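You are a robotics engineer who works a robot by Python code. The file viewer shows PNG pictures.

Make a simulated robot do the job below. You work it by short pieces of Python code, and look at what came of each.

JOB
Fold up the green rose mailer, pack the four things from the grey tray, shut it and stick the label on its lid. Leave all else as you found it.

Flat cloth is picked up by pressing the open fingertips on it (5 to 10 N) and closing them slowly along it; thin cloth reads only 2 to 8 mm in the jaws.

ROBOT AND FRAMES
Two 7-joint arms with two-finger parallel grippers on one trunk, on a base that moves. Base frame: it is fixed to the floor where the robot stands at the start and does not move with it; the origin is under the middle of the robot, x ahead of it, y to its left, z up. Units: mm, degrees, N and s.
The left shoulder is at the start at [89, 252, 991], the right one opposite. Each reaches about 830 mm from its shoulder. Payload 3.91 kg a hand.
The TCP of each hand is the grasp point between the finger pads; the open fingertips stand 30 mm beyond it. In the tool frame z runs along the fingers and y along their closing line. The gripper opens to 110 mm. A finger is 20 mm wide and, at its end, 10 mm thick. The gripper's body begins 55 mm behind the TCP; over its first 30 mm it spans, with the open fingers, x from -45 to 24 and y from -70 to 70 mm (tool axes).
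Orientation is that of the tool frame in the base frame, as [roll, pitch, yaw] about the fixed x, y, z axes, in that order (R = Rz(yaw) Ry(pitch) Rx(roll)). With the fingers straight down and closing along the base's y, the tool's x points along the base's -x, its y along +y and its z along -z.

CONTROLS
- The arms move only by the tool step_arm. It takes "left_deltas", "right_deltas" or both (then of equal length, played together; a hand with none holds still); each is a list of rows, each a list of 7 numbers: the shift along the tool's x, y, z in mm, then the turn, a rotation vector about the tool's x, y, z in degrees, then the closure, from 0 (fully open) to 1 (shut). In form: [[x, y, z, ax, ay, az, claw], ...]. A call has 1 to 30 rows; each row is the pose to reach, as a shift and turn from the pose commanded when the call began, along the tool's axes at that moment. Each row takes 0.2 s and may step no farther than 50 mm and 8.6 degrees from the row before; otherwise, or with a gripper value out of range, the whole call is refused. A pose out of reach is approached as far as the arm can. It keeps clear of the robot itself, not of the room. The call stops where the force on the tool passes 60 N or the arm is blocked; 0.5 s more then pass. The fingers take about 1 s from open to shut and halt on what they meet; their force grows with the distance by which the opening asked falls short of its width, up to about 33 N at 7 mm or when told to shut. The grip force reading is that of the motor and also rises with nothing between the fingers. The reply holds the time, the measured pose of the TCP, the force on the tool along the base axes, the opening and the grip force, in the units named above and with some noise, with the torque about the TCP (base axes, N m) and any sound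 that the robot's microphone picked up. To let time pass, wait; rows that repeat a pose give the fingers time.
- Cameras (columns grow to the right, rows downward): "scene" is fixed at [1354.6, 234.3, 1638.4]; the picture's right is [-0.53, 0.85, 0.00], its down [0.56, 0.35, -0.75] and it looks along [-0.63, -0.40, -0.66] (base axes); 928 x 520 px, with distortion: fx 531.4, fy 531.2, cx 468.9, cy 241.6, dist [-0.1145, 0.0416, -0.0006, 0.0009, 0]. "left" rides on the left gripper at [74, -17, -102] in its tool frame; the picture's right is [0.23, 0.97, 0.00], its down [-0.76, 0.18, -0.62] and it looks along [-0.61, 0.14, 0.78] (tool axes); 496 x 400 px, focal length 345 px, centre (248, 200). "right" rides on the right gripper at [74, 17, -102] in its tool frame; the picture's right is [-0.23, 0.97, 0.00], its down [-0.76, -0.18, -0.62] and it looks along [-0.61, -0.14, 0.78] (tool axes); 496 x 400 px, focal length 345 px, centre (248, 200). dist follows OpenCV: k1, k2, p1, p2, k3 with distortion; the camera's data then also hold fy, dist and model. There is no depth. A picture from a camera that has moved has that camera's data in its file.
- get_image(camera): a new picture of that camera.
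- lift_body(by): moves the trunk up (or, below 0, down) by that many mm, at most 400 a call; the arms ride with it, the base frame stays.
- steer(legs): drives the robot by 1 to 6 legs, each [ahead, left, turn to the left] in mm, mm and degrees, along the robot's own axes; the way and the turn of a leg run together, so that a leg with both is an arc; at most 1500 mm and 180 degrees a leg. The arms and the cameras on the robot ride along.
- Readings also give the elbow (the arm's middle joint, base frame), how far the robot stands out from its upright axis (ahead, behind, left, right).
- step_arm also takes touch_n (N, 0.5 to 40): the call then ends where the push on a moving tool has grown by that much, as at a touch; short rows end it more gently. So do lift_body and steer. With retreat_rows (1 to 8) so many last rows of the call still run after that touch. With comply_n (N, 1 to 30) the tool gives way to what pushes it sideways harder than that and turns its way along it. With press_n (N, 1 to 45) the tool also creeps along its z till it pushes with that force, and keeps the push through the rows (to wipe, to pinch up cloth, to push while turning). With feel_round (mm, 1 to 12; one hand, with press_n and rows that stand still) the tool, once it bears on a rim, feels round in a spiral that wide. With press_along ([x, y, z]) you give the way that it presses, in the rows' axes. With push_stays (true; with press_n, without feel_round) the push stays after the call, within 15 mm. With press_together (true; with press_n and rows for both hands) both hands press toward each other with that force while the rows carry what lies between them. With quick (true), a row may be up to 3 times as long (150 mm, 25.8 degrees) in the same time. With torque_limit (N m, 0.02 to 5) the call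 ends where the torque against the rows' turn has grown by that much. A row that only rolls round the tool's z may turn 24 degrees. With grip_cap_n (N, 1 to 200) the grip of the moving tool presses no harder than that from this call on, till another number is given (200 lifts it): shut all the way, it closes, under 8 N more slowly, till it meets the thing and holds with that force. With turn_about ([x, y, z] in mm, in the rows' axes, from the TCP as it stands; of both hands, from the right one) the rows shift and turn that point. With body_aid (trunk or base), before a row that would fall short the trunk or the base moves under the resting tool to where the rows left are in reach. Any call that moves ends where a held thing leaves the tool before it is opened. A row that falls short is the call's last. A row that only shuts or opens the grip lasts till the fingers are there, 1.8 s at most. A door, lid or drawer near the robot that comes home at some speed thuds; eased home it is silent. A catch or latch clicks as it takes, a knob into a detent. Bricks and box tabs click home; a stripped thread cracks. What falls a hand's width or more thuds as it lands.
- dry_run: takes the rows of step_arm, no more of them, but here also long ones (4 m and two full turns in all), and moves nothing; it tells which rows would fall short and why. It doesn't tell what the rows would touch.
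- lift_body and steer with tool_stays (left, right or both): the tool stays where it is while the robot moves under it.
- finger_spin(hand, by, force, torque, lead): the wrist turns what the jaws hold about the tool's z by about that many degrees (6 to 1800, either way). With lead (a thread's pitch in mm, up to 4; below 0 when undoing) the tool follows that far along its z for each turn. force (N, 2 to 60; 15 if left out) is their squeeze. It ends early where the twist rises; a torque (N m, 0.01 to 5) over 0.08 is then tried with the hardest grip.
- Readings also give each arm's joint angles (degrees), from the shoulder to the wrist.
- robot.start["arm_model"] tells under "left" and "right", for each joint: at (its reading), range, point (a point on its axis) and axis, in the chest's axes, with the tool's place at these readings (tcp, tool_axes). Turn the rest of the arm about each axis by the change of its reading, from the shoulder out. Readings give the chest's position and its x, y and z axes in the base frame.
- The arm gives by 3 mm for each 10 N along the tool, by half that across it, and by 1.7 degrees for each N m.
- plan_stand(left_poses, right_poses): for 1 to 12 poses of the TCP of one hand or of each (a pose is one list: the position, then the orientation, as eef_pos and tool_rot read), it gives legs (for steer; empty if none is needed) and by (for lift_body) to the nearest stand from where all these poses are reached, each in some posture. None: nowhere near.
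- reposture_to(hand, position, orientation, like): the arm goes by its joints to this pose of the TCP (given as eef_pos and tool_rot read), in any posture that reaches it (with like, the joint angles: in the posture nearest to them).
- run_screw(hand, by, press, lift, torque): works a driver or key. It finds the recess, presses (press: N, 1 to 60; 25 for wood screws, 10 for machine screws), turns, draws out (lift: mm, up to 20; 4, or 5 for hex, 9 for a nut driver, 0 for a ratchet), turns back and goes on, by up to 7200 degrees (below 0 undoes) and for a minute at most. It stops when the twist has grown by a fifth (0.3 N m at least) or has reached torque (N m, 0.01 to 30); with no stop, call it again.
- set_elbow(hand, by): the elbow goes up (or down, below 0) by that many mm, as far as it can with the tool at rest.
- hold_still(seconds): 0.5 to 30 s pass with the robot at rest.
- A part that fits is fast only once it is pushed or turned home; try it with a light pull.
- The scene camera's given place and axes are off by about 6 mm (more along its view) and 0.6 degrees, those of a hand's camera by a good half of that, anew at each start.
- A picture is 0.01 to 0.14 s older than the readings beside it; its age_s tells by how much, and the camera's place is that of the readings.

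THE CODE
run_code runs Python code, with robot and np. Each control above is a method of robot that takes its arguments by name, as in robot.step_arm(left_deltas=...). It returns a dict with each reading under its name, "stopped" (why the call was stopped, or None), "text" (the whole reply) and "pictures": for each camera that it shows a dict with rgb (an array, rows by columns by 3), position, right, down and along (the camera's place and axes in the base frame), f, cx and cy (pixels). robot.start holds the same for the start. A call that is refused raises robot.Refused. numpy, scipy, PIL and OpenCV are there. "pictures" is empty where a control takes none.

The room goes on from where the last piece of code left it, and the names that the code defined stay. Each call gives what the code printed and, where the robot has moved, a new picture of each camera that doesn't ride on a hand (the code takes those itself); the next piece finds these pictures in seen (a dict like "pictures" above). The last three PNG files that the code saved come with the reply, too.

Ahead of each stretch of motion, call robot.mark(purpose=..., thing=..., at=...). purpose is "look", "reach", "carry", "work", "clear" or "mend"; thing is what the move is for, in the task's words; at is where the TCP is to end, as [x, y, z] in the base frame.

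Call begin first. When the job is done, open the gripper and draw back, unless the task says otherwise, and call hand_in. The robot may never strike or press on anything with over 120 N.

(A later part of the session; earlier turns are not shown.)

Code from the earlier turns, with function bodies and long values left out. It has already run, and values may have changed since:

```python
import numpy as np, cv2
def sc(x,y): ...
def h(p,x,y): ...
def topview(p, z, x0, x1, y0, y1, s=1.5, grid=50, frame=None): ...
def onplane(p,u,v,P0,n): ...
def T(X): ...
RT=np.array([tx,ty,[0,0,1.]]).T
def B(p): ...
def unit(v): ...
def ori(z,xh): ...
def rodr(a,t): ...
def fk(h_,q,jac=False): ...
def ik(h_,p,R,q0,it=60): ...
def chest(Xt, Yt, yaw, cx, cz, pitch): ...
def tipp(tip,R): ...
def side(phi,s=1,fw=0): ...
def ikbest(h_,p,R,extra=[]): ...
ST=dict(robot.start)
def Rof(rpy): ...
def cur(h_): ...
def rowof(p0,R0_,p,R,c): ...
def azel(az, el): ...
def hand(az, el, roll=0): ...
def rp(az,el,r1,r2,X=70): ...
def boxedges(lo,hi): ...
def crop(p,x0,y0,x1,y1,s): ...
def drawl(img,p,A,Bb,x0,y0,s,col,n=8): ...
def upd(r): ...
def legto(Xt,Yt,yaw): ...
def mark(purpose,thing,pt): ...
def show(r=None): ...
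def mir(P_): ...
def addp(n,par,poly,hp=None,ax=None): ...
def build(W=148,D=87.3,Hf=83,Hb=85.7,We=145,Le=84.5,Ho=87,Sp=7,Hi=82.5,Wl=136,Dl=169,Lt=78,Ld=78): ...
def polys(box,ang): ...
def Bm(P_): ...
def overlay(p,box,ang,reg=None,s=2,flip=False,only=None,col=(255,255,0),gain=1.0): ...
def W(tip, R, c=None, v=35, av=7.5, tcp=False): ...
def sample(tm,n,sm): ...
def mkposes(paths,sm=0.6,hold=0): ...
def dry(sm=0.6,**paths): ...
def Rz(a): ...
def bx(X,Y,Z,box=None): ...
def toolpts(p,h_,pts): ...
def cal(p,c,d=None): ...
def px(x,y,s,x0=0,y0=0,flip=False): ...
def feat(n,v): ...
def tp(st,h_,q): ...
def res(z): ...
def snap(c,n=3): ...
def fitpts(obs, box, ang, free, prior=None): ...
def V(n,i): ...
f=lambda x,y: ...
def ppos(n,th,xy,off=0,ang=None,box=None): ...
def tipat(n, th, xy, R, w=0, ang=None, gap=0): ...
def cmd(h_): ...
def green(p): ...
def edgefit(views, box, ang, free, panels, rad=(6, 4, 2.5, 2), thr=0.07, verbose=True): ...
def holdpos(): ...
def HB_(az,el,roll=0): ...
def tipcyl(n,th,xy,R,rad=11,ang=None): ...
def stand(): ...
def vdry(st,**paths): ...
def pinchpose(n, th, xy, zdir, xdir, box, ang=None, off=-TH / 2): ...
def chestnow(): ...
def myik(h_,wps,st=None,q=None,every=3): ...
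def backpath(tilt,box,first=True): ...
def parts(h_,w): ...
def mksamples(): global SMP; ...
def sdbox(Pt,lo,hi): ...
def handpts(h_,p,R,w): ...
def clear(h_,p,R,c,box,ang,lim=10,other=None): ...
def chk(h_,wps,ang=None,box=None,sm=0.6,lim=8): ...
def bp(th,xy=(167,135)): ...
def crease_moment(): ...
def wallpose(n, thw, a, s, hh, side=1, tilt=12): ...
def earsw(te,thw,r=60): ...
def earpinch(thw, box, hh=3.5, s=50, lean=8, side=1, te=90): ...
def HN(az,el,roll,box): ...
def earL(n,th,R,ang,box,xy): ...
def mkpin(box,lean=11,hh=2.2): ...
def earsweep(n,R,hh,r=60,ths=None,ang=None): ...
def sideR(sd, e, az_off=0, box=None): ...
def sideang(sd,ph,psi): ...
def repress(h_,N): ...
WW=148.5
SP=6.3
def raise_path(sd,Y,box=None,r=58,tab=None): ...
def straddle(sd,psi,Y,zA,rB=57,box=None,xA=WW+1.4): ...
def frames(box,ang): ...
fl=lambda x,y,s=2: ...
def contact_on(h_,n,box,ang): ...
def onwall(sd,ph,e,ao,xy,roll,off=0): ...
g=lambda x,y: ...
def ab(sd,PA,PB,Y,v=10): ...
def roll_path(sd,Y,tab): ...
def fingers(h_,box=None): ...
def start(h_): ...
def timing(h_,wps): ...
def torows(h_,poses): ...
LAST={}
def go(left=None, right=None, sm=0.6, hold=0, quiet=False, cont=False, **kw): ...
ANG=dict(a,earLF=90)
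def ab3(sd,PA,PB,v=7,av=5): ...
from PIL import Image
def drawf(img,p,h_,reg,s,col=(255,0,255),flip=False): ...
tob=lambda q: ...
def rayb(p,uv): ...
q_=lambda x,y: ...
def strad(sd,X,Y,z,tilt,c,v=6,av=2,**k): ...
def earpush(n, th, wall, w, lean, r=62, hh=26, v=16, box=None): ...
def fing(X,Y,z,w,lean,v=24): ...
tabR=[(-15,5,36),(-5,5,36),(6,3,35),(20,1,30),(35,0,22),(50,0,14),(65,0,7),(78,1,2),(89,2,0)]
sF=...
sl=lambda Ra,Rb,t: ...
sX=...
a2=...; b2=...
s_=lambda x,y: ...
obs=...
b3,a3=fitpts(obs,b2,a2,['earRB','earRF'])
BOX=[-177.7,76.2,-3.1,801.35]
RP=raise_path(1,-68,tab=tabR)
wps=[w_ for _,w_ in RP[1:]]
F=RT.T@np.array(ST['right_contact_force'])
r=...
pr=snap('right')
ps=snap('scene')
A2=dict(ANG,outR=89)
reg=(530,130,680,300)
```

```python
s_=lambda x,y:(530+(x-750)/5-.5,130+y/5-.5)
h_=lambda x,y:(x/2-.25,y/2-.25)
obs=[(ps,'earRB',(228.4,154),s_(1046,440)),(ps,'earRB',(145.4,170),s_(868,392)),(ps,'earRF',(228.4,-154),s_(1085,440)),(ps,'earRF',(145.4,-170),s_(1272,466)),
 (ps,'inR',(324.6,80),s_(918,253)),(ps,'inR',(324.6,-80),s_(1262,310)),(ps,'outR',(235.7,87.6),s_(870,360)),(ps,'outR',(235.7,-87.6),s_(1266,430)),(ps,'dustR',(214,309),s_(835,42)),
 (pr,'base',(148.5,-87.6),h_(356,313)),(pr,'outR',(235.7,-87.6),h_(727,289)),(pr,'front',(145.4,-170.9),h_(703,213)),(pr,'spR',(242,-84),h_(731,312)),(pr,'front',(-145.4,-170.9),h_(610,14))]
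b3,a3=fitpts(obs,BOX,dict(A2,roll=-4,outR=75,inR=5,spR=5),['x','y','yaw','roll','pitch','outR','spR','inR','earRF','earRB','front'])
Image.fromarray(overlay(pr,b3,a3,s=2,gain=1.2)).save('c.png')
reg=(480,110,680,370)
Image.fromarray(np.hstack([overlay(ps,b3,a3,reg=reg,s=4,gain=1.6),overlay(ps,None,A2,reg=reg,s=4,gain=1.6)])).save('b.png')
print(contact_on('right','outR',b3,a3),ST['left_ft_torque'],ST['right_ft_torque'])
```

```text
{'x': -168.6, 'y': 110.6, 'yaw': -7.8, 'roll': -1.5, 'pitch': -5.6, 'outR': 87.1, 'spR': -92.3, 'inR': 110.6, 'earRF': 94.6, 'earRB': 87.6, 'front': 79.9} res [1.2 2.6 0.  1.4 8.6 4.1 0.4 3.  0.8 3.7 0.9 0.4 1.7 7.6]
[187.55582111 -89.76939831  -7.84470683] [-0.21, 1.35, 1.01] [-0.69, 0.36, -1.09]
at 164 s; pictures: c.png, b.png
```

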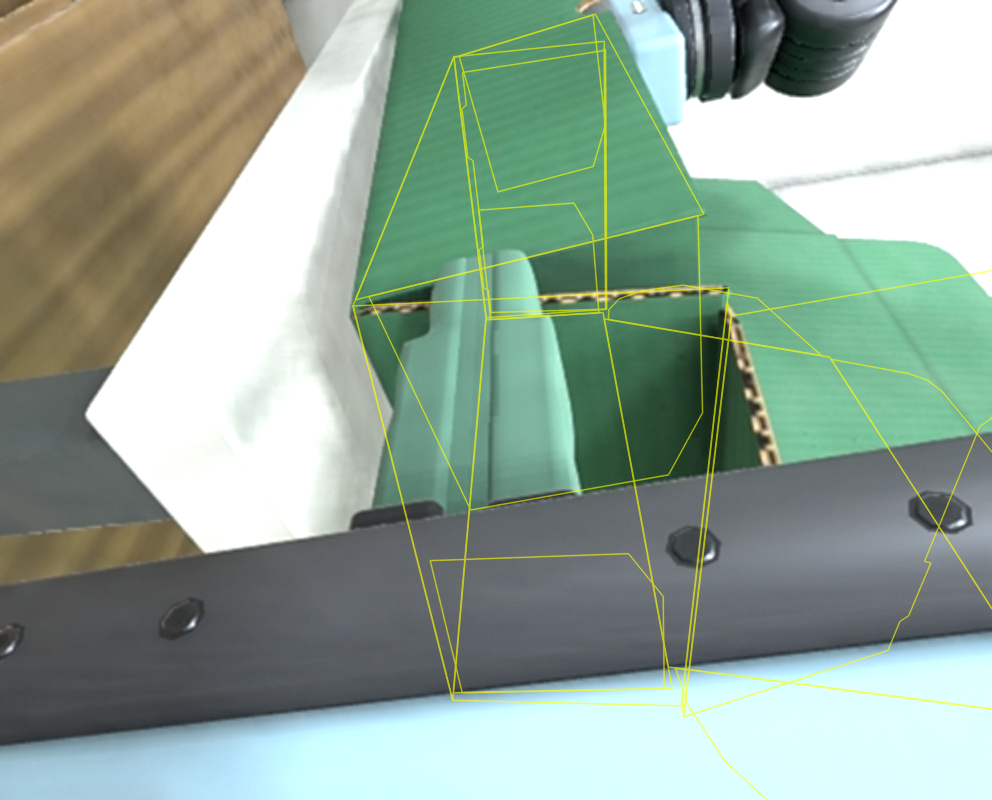

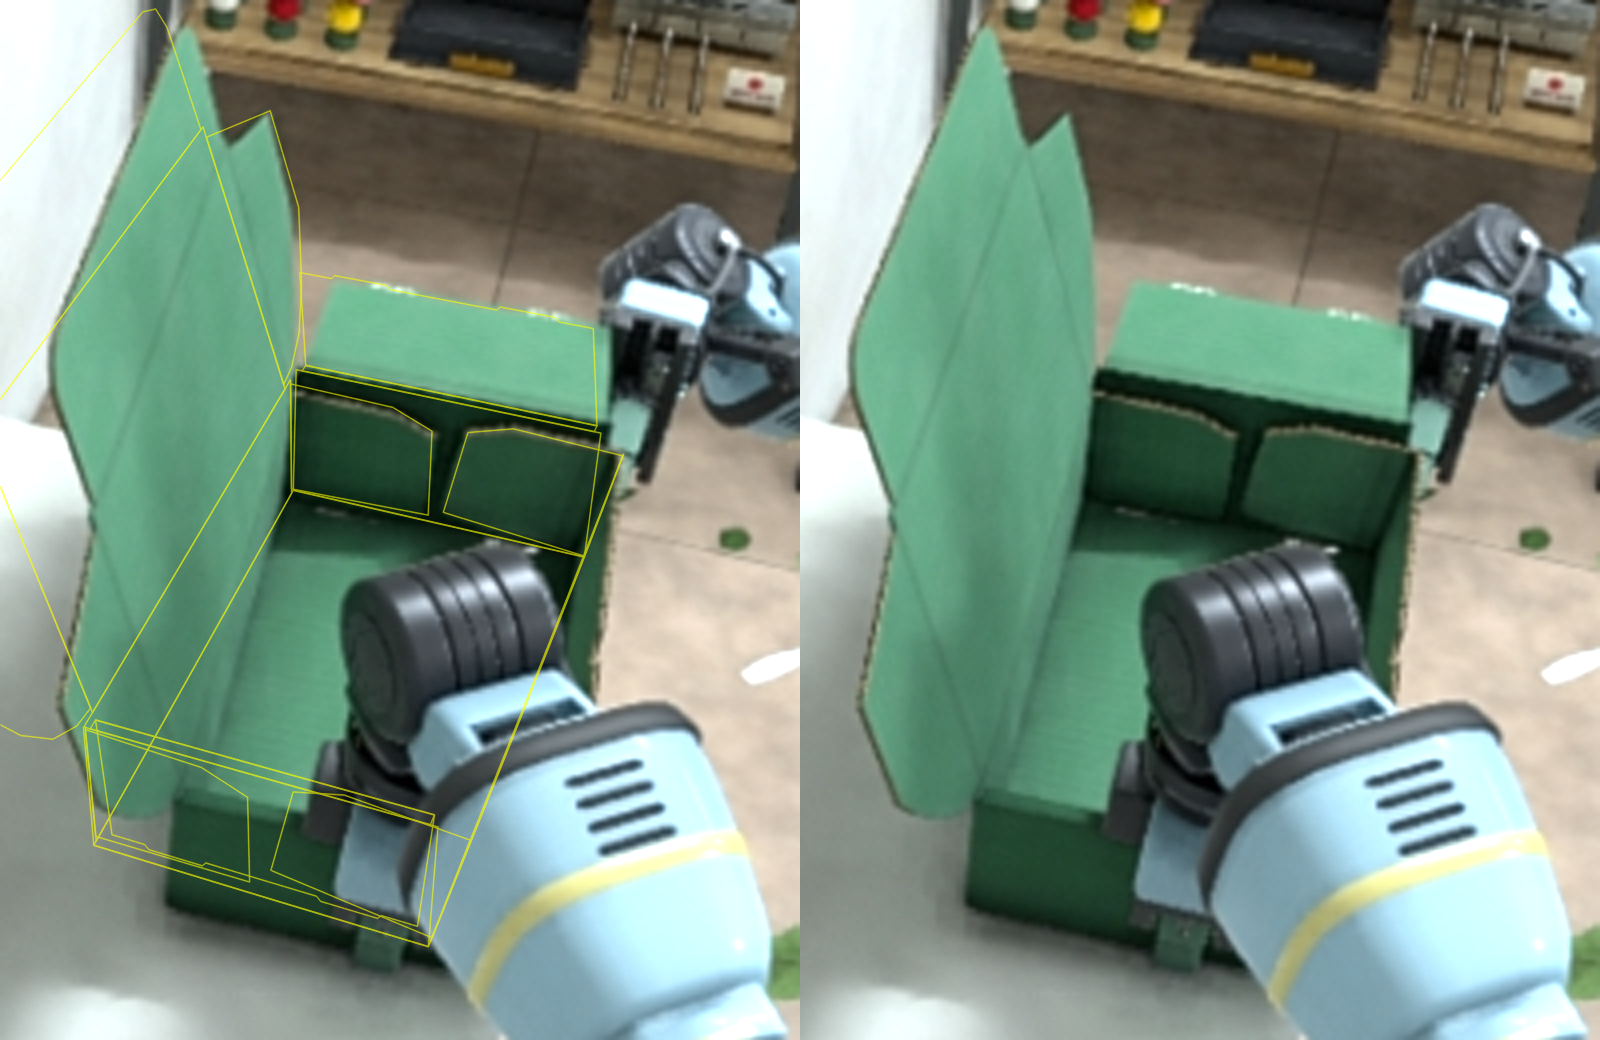

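```python
t_=lambda x,y:(480+(x-800)/4-.5,110+y/4-.5)
obs2=obs[:-1]+[(ps,'base',(-148.5,87.6),t_(968,903)),(ps,'outL',(-235.7,87.6),t_(975,793)),(ps,'tuck',(128,415),t_(988,28))]
b3,a3=fitpts(obs2,BOX,dict(A2,roll=-4,outR=75,inR=5,spR=0),['x','y','yaw','roll','outR','inR','earRF','earRB','front','lid'])
b3,a3=edgefit([ps,pr],b3,a3,['x','y','yaw','roll','lid','inR'],['lid','tuck','dustL','dustR','inR','front','base'],rad=(4,2.5,2))
b3,a3=fitpts(obs2,b3,a3,['outR','inR','earRF','earRB','front'])
Image.fromarray(overlay(pr,b3,a3,s=2,gain=1.2)).save('c.png')
Image.fromarray(np.hstack([overlay(ps,b3,a3,reg=reg,s=4,gain=1.6),overlay(ps,None,A2,reg=reg,s=4,gain=1.6)])).save('b.png')
print(contact_on('right','outR',b3,a3))
P,R=cur('right');Fr,t=frames(b3,a3)['outR']
for x in(-10,10):
  for y in(-10,10): print((Fr.T@(P+R@[x,y,30]-t)).round(1))
print((Fr.T@R).round(2),(Fr.T@RT.T@np.array(ST['right_contact_force'])).round(1))
```

```text
{'x': -183.2, 'y': 90.0, 'yaw': 1.4, 'roll': -3.7, 'outR': 77.9, 'inR': 29.4, 'earRF': 83.8, 'earRB': 82.9, 'front': 85.4, 'lid': -15.4} res [ 0.1  1.1  0.2  1.6  3.6  4.4  0.7  0.7  0.8  3.1  2.1  3.9 15.5  1.5
  1.4  0.4]
{'x': -181.6, 'y': 88.2, 'yaw': 1.5, 'roll': -4.0, 'lid': -15.7, 'inR': 30.8} rms 0.47 {'tuck': 35, 'dustL': 28, 'dustR': 16, 'inR': 24, 'front': 47, 'base': 29}
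{'outR': 77.8, 'inR': 30.5, 'earRF': 85.1, 'earRB': 84.5, 'front': 86.0} res [ 0.7  0.4  0.   1.3  3.   5.2  1.4  0.9  0.2  2.1  6.2  0.2 19.9  0.4
  1.3  0.2]
[191.40622459 -93.64807031   0.48750814]
[176.1 -79.   -4.5]
[195.7 -79.4  -0.6]
[175.2 -98.8  -2. ]
[194.8 -99.2   1.9]
[[-0.04  0.98 -0.19]
 [-0.99 -0.02  0.13]
 [ 0.12  0.2   0.97]] [ -3.5  -1.8 -14.6]
at 164 s; pictures: c.png, b.png
```

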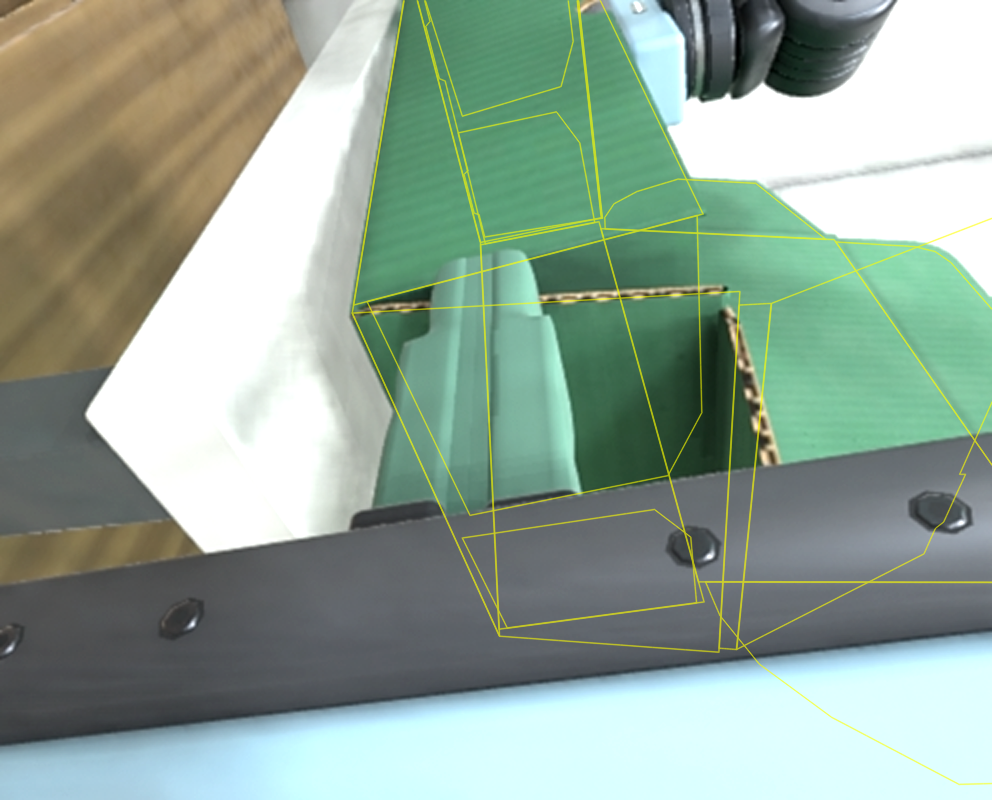

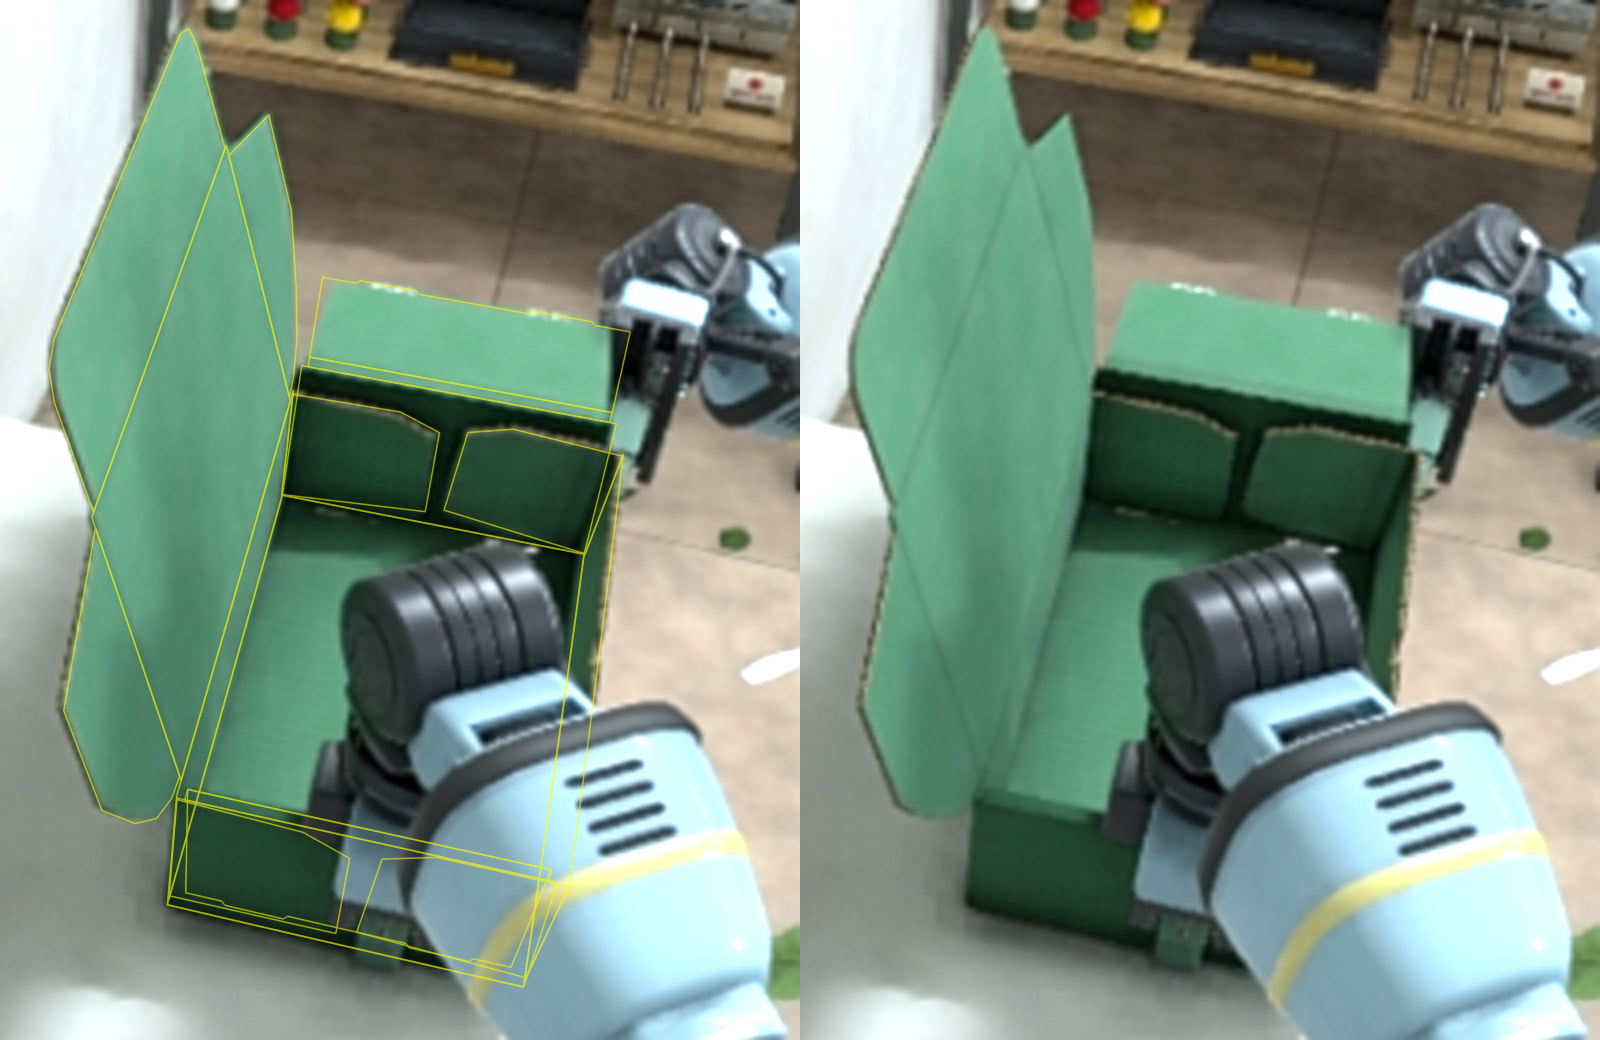

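```python
obs3=obs2+[(pr,'inR',(270,-82.6),h_(765,465))]
best=None
for sp in(-10,-35,-60):
    b4,a4=fitpts(obs2,b3,dict(a3,spR=sp,inR=-70-sp),['outR','spR','inR'])
Image.fromarray(overlay(pr,b4,a4,s=2,gain=1.2,only=['outR','spR','inR'])).save('c.png')
reg=(540,140,720,280)
im=overlay(ps,b4,a4,reg=reg,s=6,gain=1.6,only=['outR','spR','inR'])
Image.fromarray(np.vstack([im,overlay(ps,None,A2,reg=reg,s=6,gain=1.8)])).save('b.png')
Fr,t=frames(b4,a4)['inR']
for X in(242,260,280,300,324.6):
    q=Fr@[X,-84+4*(X-242)/82.6,0]+t;print(X,(R.T@(q-P)).round(1))
print(clear('right',P,R,1.0,b4,a4))
```

```text
{'outR': 79.8, 'spR': -107.3, 'inR': 26.0} res [0.7 0.4 0.  1.3 1.3 0.9 1.2 0.9 0.2 2.1 5.6 0.2 1.4 0.4 1.3 0.2]
{'outR': 79.8, 'spR': -107.3, 'inR': 26.0} res [0.7 0.4 0.  1.3 1.3 0.9 1.2 0.9 0.2 2.1 5.6 0.2 1.4 0.4 1.3 0.2]
{'outR': 79.8, 'spR': -107.3, 'inR': 26.0} res [0.7 0.4 0.  1.3 1.3 0.9 1.2 0.9 0.2 2.1 5.6 0.2 1.4 0.4 1.3 0.2]
242 [-7.4 47.1 19.6]
260 [-10.6  46.9   1.9]
280 [-14.2  46.6 -17.8]
300 [-17.8  46.4 -37.5]
324.6 [-22.2  46.1 -61.7]
{'fing:outR': 2, 'body:inR': -2}
at 164 s; pictures: c.png, b.png
```

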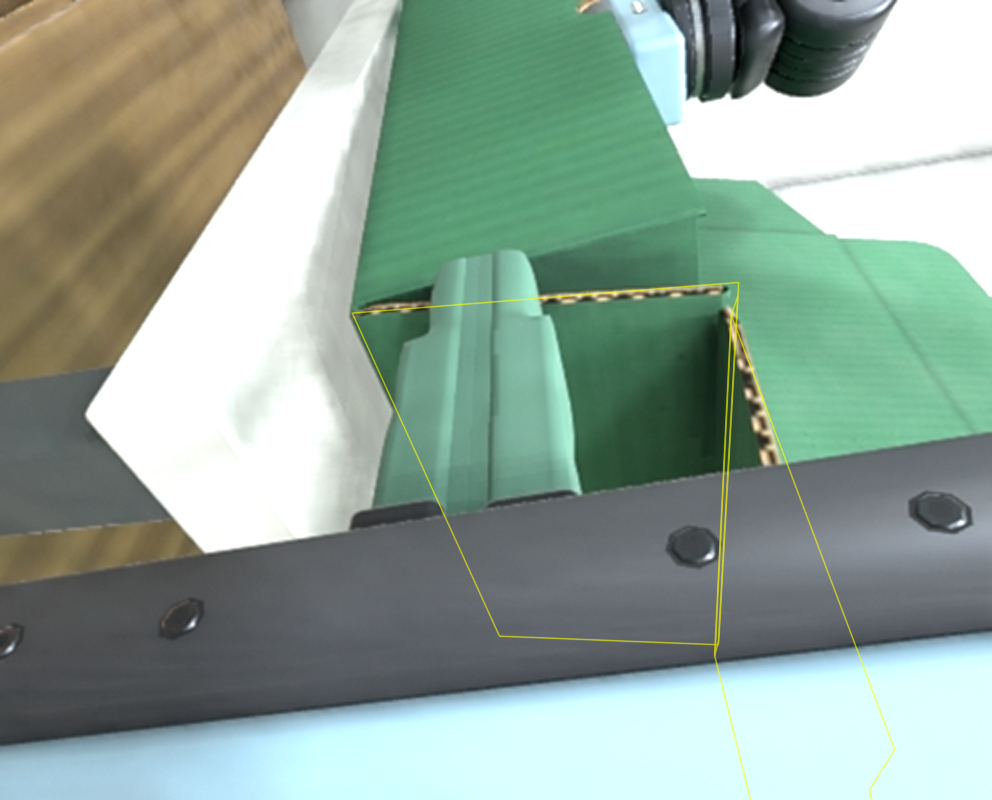

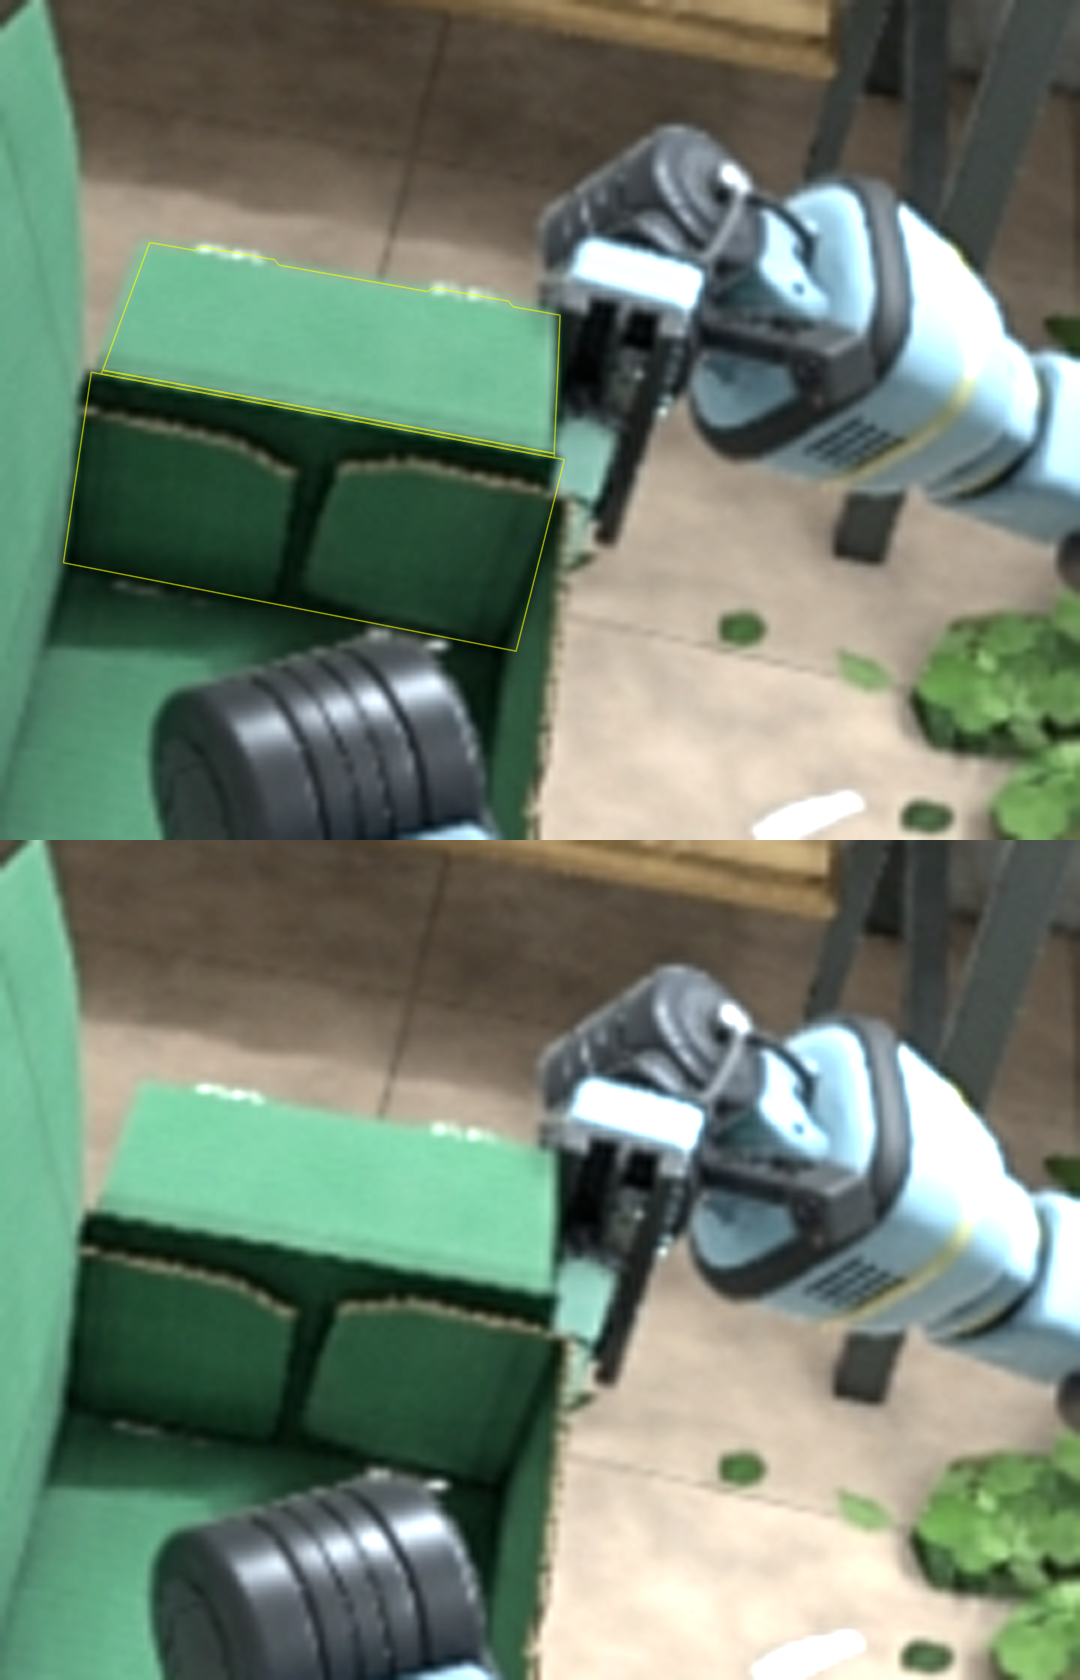

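```python
print(LAST['right'][0]+30*LAST['right'][1][:,2])
m1=[W(np.array([-27.5,1,55.]),hand(77,2,-90),1.0,v=8,av=4),W(np.array([-26,1,42.]),hand(68,2,-90),1.0,v=7,av=4)]
if dry(right=m1):
    mark('mend','mailer: free the right inner panel from the gripper',m1[-1]['p'])
    r=go(right=m1,cont=True,hold=1)
    pr=snap('right');ps=snap('scene')
    Image.fromarray(overlay(pr,None,A2,s=2,gain=1.2)).save('c.png')
    reg=(480,110,680,370)
    Image.fromarray(overlay(ps,None,A2,reg=reg,s=4,gain=1.6)).save('b.png')
```

```text
[-3.06777238e+01  1.37905901e-01  8.57643875e+02]
dry 5 every row is in reach
left tcp [-323.7   68.1  832.1] tip [-323.6   68.3    2.1] z [ 0.    0.01 -1.  ] F [-2.6  3.3 26. ] w 8.9 g 32.9 q [ 123   32  -79   89  -93   99 -126]
right tcp [ 8.000e-01 -1.120e+01  8.447e+02] tip [-27.    0.1  43.8] z [-0.93  0.38 -0.03] F [ 2.2 -1.4 -0.1] w 0.0 g 25.8 q [  43   32   -5  122  -83   52 -137]
t 164.9 ["right joints allow a turn about the tool's z of: [360.0, -30.0]"]
at 165 s; pictures: scene, c.png, b.png
```

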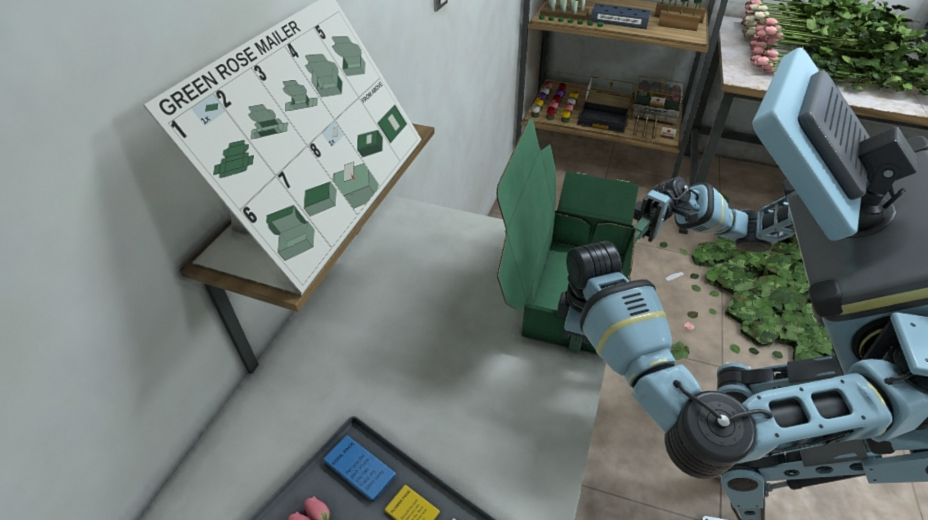

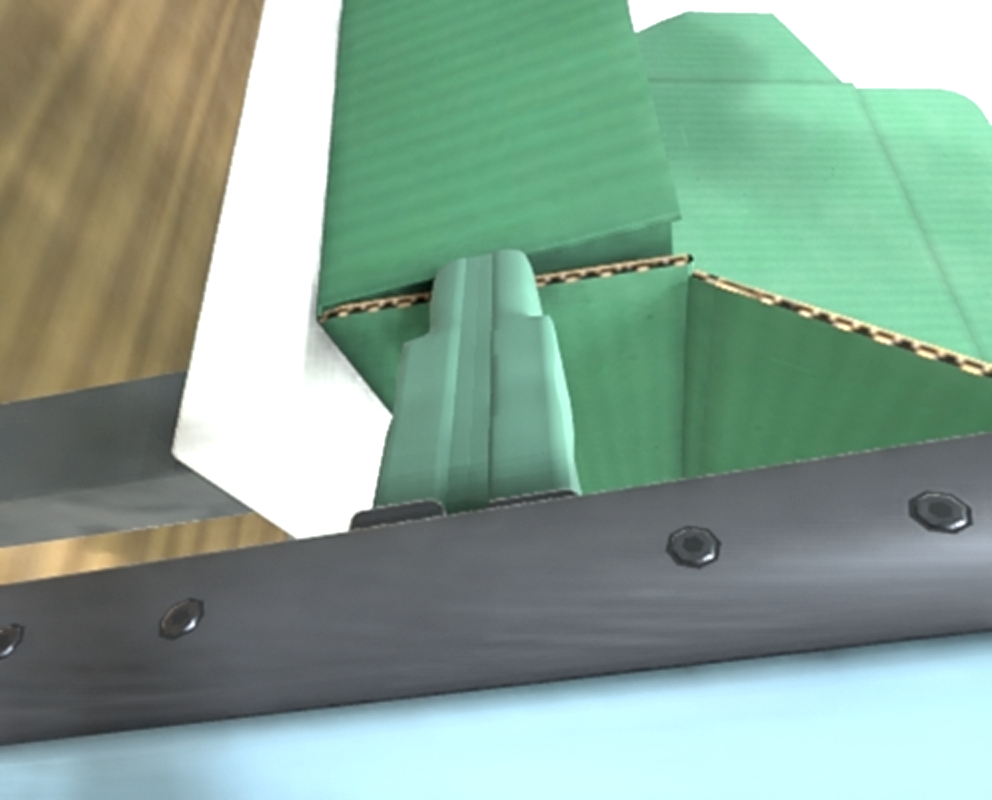

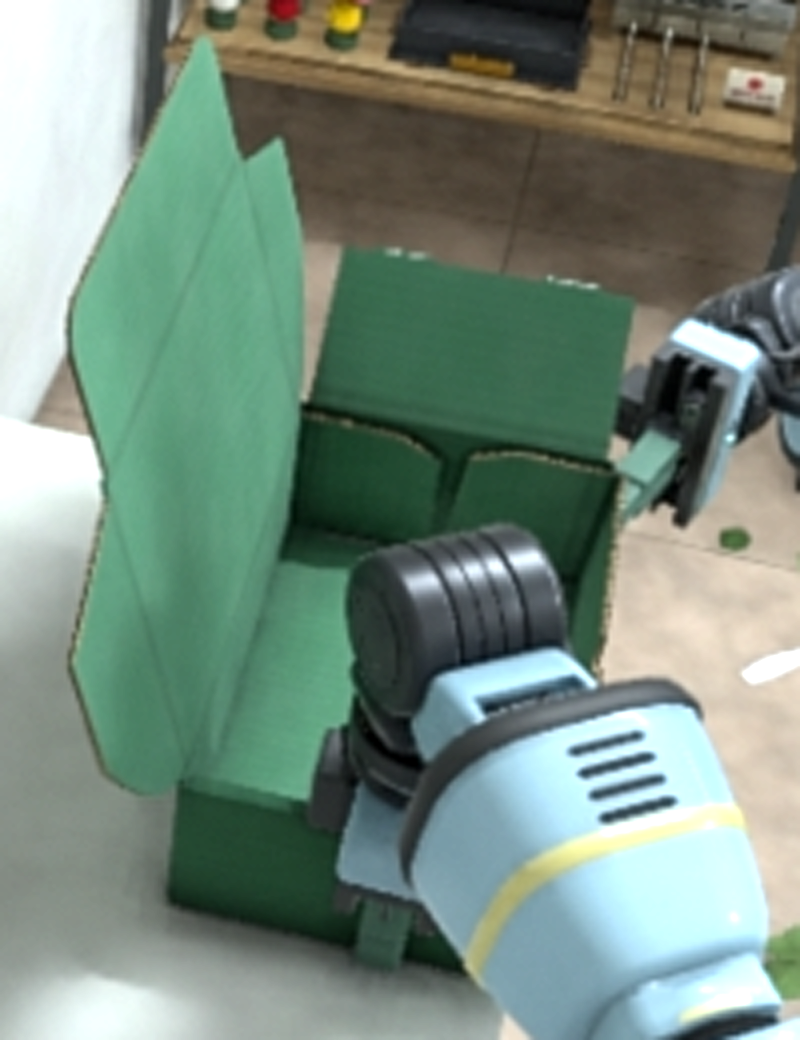

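```python
A2=dict(ANG,roll=0,outR=86,spR=-15,inR=-20)
b3,a3=edgefit([ps,pr],[-179,84,0,801.35],A2,['x','y','yaw','lid'],['lid','tuck','dustL','dustR','front','base'],rad=(8,6,4,2.5,2))
u_=lambda x,y:(480+x/4-.5,110+y/4-.5)
obs=[(ps,'inR',(324.6,80),u_(345,247)),(ps,'inR',(324.6,-80),u_(634,296)),(ps,'earRB',(228.4,154),u_(440,460)),(ps,'earRF',(228.4,-154),u_(470,456)),(ps,'earRF',(145.4,-170),u_(616,472)),
 (pr,'base',(148.5,-87.6),h_(321,319)),(pr,'outR',(235.7,-87.6),h_(690,259)),(pr,'spR',(235.7,-84),h_(694,273)),(pr,'front',(145.4,-170.9),h_(679,216))]
b4,a4=fitpts(obs,b3,a3,['outR','inR','earRF','earRB','front'])
b5,a5=fitpts(obs,b3,a4,['x','y','outR','inR','earRF','earRB','front'])
Image.fromarray(overlay(pr,b4,a4,s=2,gain=1.2,only=['outR','spR','inR','front','base','lid','tuck'])).save('c.png')
Image.fromarray(overlay(ps,b4,a4,reg=reg,s=4,gain=1.6)).save('b.png')
print(fingers('right',b4))
```

```text
{'x': -179.5, 'y': 86.5, 'yaw': 0.6, 'lid': -15.5} rms 0.48 {'lid': 1, 'tuck': 34, 'dustL': 25, 'dustR': 17, 'front': 26, 'base': 24}
{'outR': 88.2, 'inR': -16.8, 'earRF': 88.5, 'earRB': 88.7, 'front': 84.6} res [0.6 1.1 0.6 0.9 2.9 1.3 7.5 5.2 0.5]
{'x': -181.6, 'y': 88.2, 'outR': 87.7, 'inR': -17.1, 'earRF': 86.8, 'earRB': 87.4, 'front': 84.9} res [0.3 1.3 0.1 0.  2.  0.7 6.7 4.3 0.6]
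[array([151.6, -88. ,  43.8]), array([151.6, -88. ,  43.8])]
at 165 s; pictures: c.png, b.png
```

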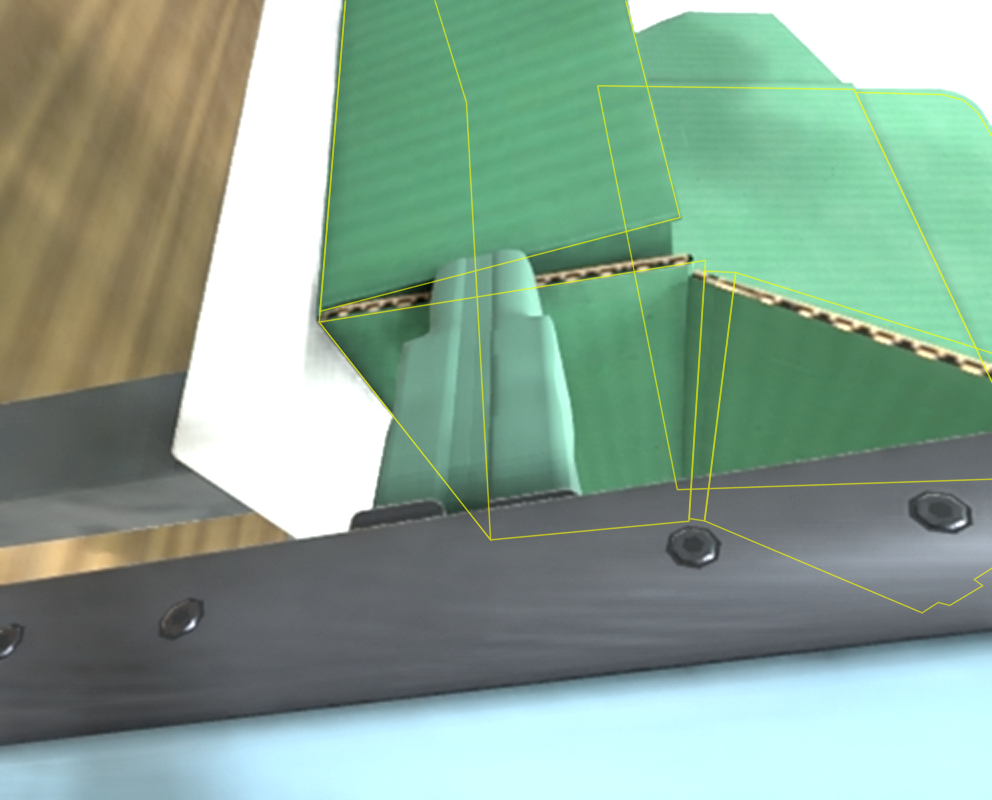

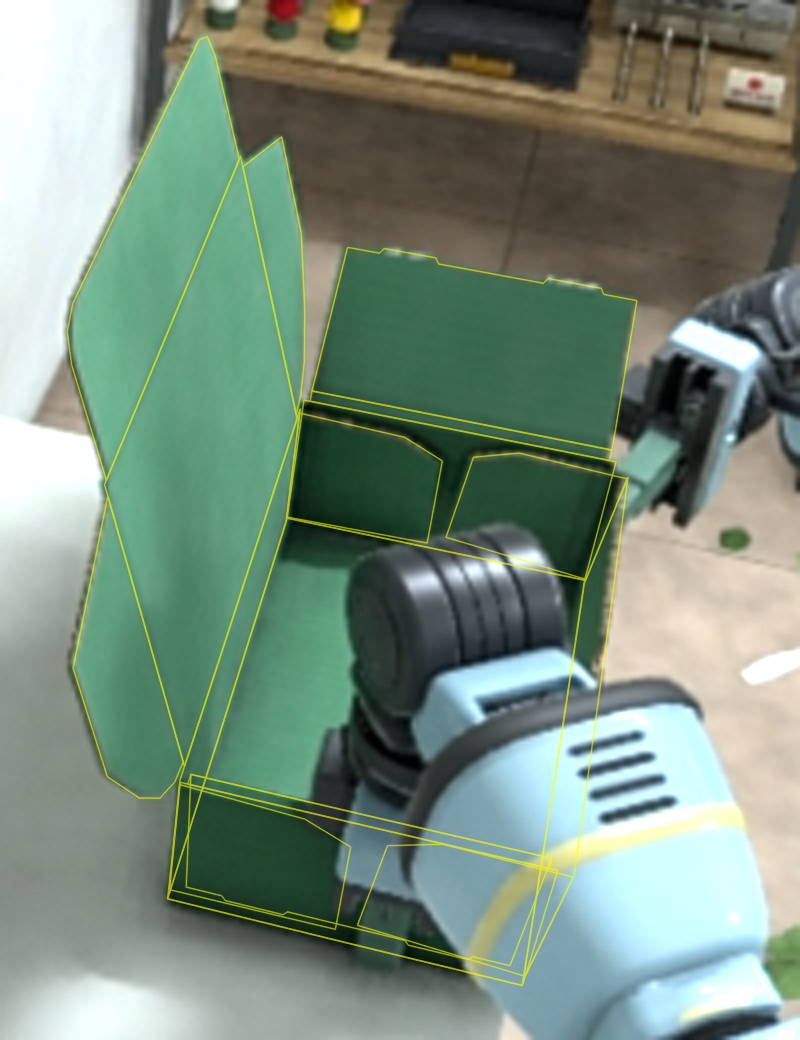

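```python
BOX=[-180.3,87.2,0.6,801.35];ANG.update(front=85,outR=88,spR=-15,inR=-17,earRF=88,earRB=88,roll=0)
def abz(sd,PA,PB,Y,ao,v=10,av=6):
    PA,PB=np.array(PA,float),np.array(PB,float);d=PB-PA;w=np.linalg.norm(d);e=np.degrees(np.arctan2(-d[0],d[1]));m=(PA+PB)/2
    return dict(W(bx(sd*m[0],Y,m[1]),sideR(sd,e,ao),float(np.clip(1-w/110,0,1)),v=v,av=av),cv=6)
def strd(sd,psi,Y,zA,rB,xA=152.5,H=86):
    ps_=np.radians(psi);sp=np.array([WW-SP*np.sin(ps_/2),H+SP*np.cos(ps_/2)])
    PB=sp+rB*np.array([-np.sin(ps_),np.cos(ps_)])+1.4*np.array([np.cos(ps_),np.sin(ps_)])
    return abz(sd,(xA,zA),PB,Y,0,v=14,av=6.5)
o1=[abz(1,(152,48),(152,76),-81,12),abz(1,(153,52),(152.5,116),-71,4),abz(1,(154,53),(146,141),-59,0)]
tabr=[(20,-52,51,54,154),(40,-48,50,56,154),(60,-45,49,58,153.5),(80,-45,48,58,153),(100,-45,46,58,152)]
o2=[strd(1,psi,Y,zA,rB,xA) for psi,Y,zA,rB,xA in tabr]
for psi,w_ in zip([-30,-5,5]+[t[0] for t in tabr],o1+o2):
    print(psi,round(110*(1-w_['c'])),clear('right',w_['p'],w_['R'],w_['c'],BOX,dict(ANG,**sideang(1,90,psi)),8))
if dry(right=o1+o2):
    mark('work','mailer: right inner wall rolled in',o2[-1]['p'])
    r=go(right=o1,cont=True,sm=0.4,quiet=True);print(fingers('right'),(RT.T@np.array(ST['right_contact_force'])).round(1))
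    pr=snap('right');ps=snap('scene')
    A2=dict(ANG,**sideang(1,90,5))
    Image.fromarray(overlay(pr,BOX,A2,s=2,gain=1.2,only=['outR','spR','inR','front','base'])).save('c.png')
    Image.fromarray(overlay(ps,BOX,A2,reg=reg,s=4,gain=1.6)).save('b.png')
```

```text
-30 28 {'fing:front': 5, 'fing:earRF': 4, 'fing:outR': 2, 'fing:spR': 4}
-5 64 {'fing:earRF': 7, 'fing:outR': 4, 'fing:inR': 0}
5 88 {'fing:earRF': 8, 'fing:outR': 6, 'fing:inR': 2}
20 95 {'fing:earRF': 7, 'fing:outR': 6, 'fing:inR': 1}
40 96 {'fing:earRF': 7, 'fing:outR': 6, 'fing:inR': 0}
60 93 {'fing:earRF': 6, 'fing:outR': 5, 'fing:inR': -1}
80 85 {'fing:earRF': 6, 'fing:outR': 5, 'fing:inR': 0}
100 75 {'fing:earRF': 5, 'fing:outR': 5, 'fing:inR': 0}
dry 16 every row is in reach
[array([145.9, -57.8, 139.6]), array([153. , -58.1,  52.1])] [ 1.9 -0.8 -0.2]
at 167 s; pictures: scene, c.png, b.png
```

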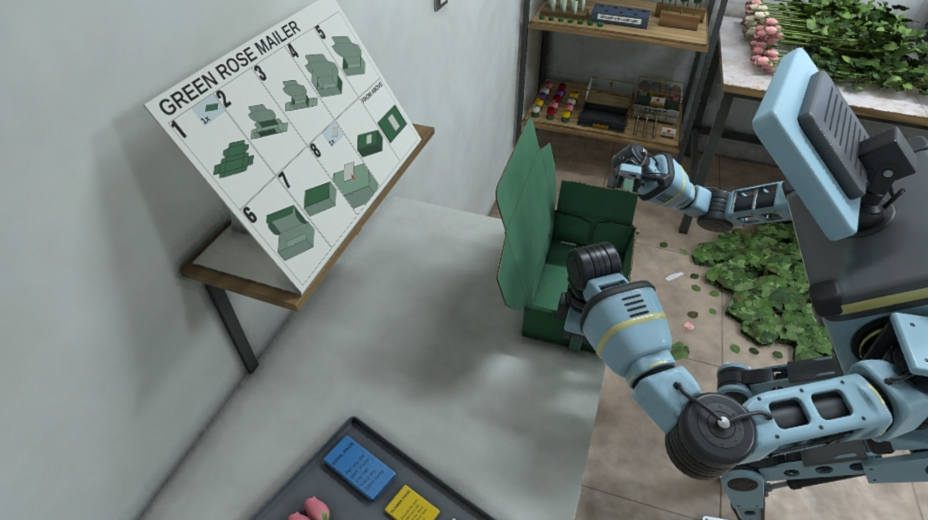

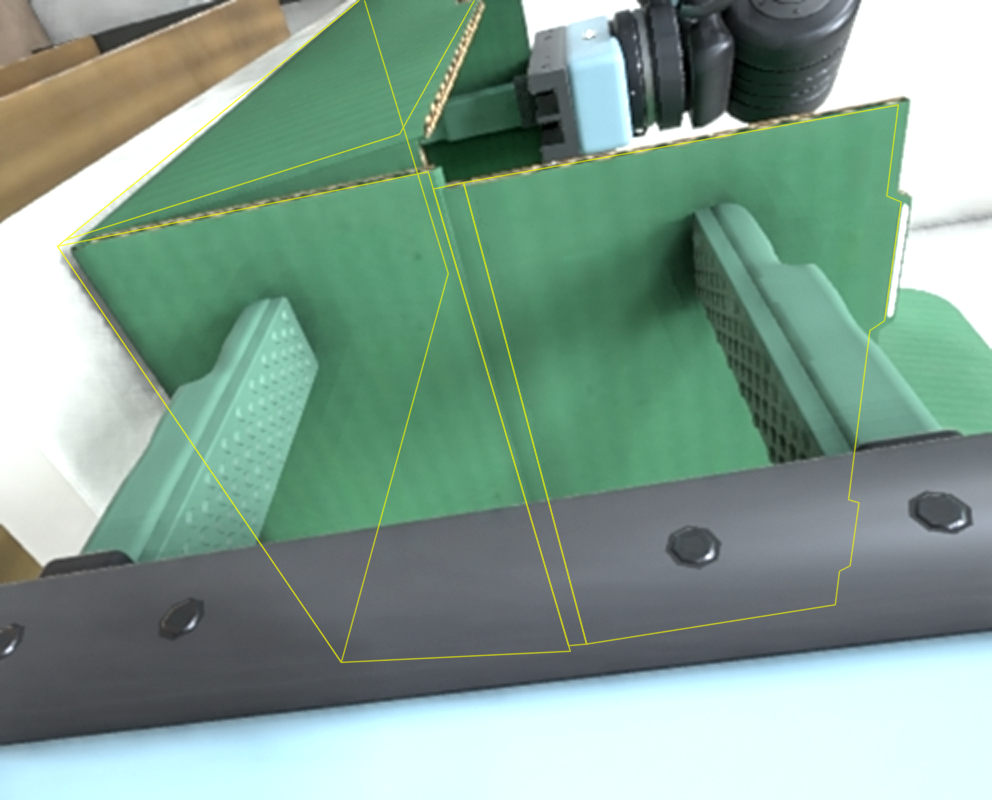

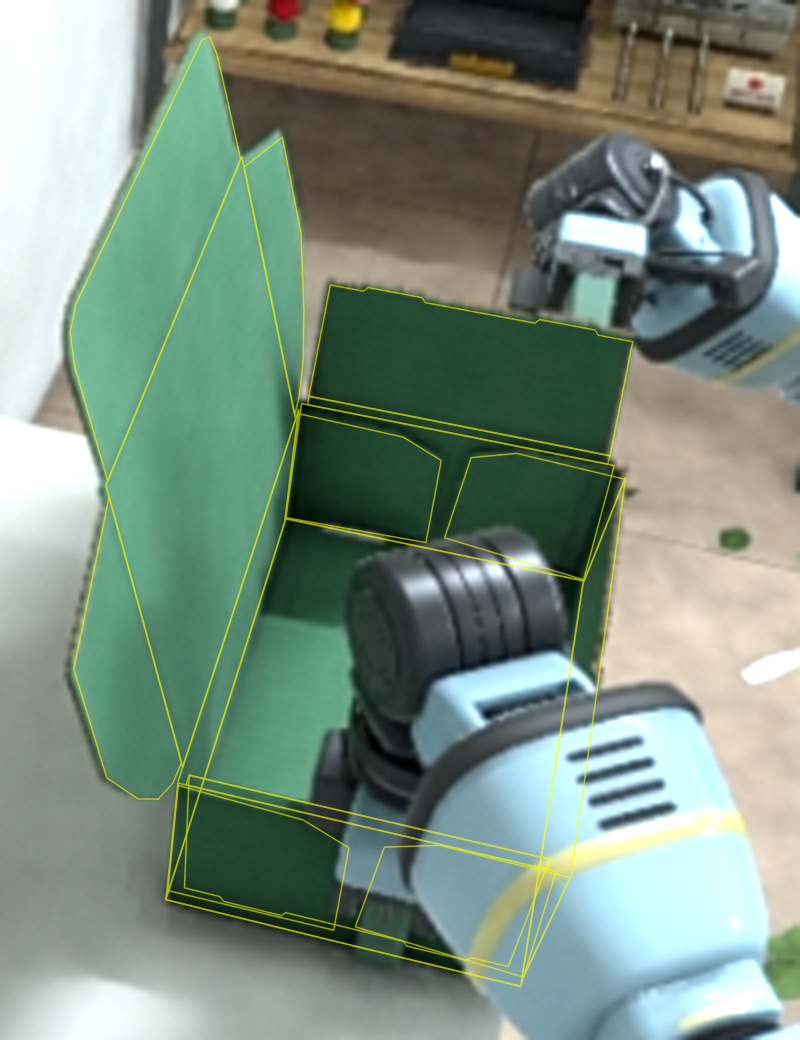

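```python
tabr2=[(115,-43,43,58,151.5),(130,-40,39,59,151),(145,-36,32,62,150.5),(157,-32,25,66,150.5)]
o3=[strd(1,psi,Y,zA,rB,xA) for psi,Y,zA,rB,xA in tabr2]
for t_2,w_ in zip(tabr2,o3):
    print(t_2[0],round(110*(1-w_['c'])),w_['R'][:,2].round(2),clear('right',w_['p'],w_['R'],w_['c'],BOX,dict(ANG,**sideang(1,90,t_2[0])),8))
if dry(right=o2+o3):
    mark('work','mailer: right inner wall rolled in',o3[-1]['p'])
    r=go(right=o2,cont=True,sm=0.4,quiet=True);F=RT.T@np.array(ST['right_contact_force']);print(fingers('right'),F.round(1),r['stopped'])
    pr0=snap('right')
    if np.linalg.norm(F)<8 and not r['stopped']:
        r=go(right=o3,cont=True,sm=0.4)
    print(fingers('right'))
    pr=snap('right');ps=snap('scene')
    A2=dict(ANG,**sideang(1,90,157))
    Image.fromarray(overlay(pr0,BOX,dict(ANG,**sideang(1,90,100)),s=2,gain=1.2,only=['outR','spR','inR','front','base'])).save('a.png')
    im=overlay(pr,BOX,A2,s=2,gain=1.2,only=['outR','spR','inR','front','base']);drawf(im,pr,'right',(0,0),2)
    Image.fromarray(im).save('c.png')
    Image.fromarray(overlay(ps,BOX,A2,reg=reg,s=4,gain=1.6)).save('b.png')
```

```text
115 66 [-0.35 -0.   -0.94] {'fing:earRF': 5, 'fing:outR': 4, 'fing:inR': 1}
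130 56 [-0.23 -0.   -0.97] {'fing:earRF': 4, 'fing:outR': 3, 'fing:inR': 2}
145 45 [-0.13 -0.   -0.99] {'fing:earRF': 3, 'fing:outR': 2, 'fing:inR': 2}
157 35 [-0.06 -0.   -1.  ] {'fing:earRF': 3, 'fing:outR': 2, 'fing:spR': 6, 'fing:inR': 1}
dry 13 every row is in reach
[array([ 85.7, -43.3,  82.2]), array([151.6, -43.7,  46.7])] [0.1 0.5 1.2] None
left tcp [-323.6   67.3  831.9] tip [-323.4   67.5    1.9] z [ 0.    0.01 -1.  ] F [-1.7  4.2 26.1] w 8.9 g 33.3 q [ 122   32  -79   89  -93   98 -126]
right tcp [-45.2  56.8 856.6] tip [-47.   56.7  26.6] z [-0.06 -0.   -1.  ] F [ 1.6 -0.5  3.7] w 35.7 g 2.3 q [ 120   27  -72   91  -94  103 -115]
t 170.3 ["right joints allow a turn about the tool's z of: [290.0, -50.0]"]
[array([115.2, -31.8,  27.7]), array([150.8, -32. ,  25.6])]
at 170 s; pictures: scene, a.png, c.png, b.png
```

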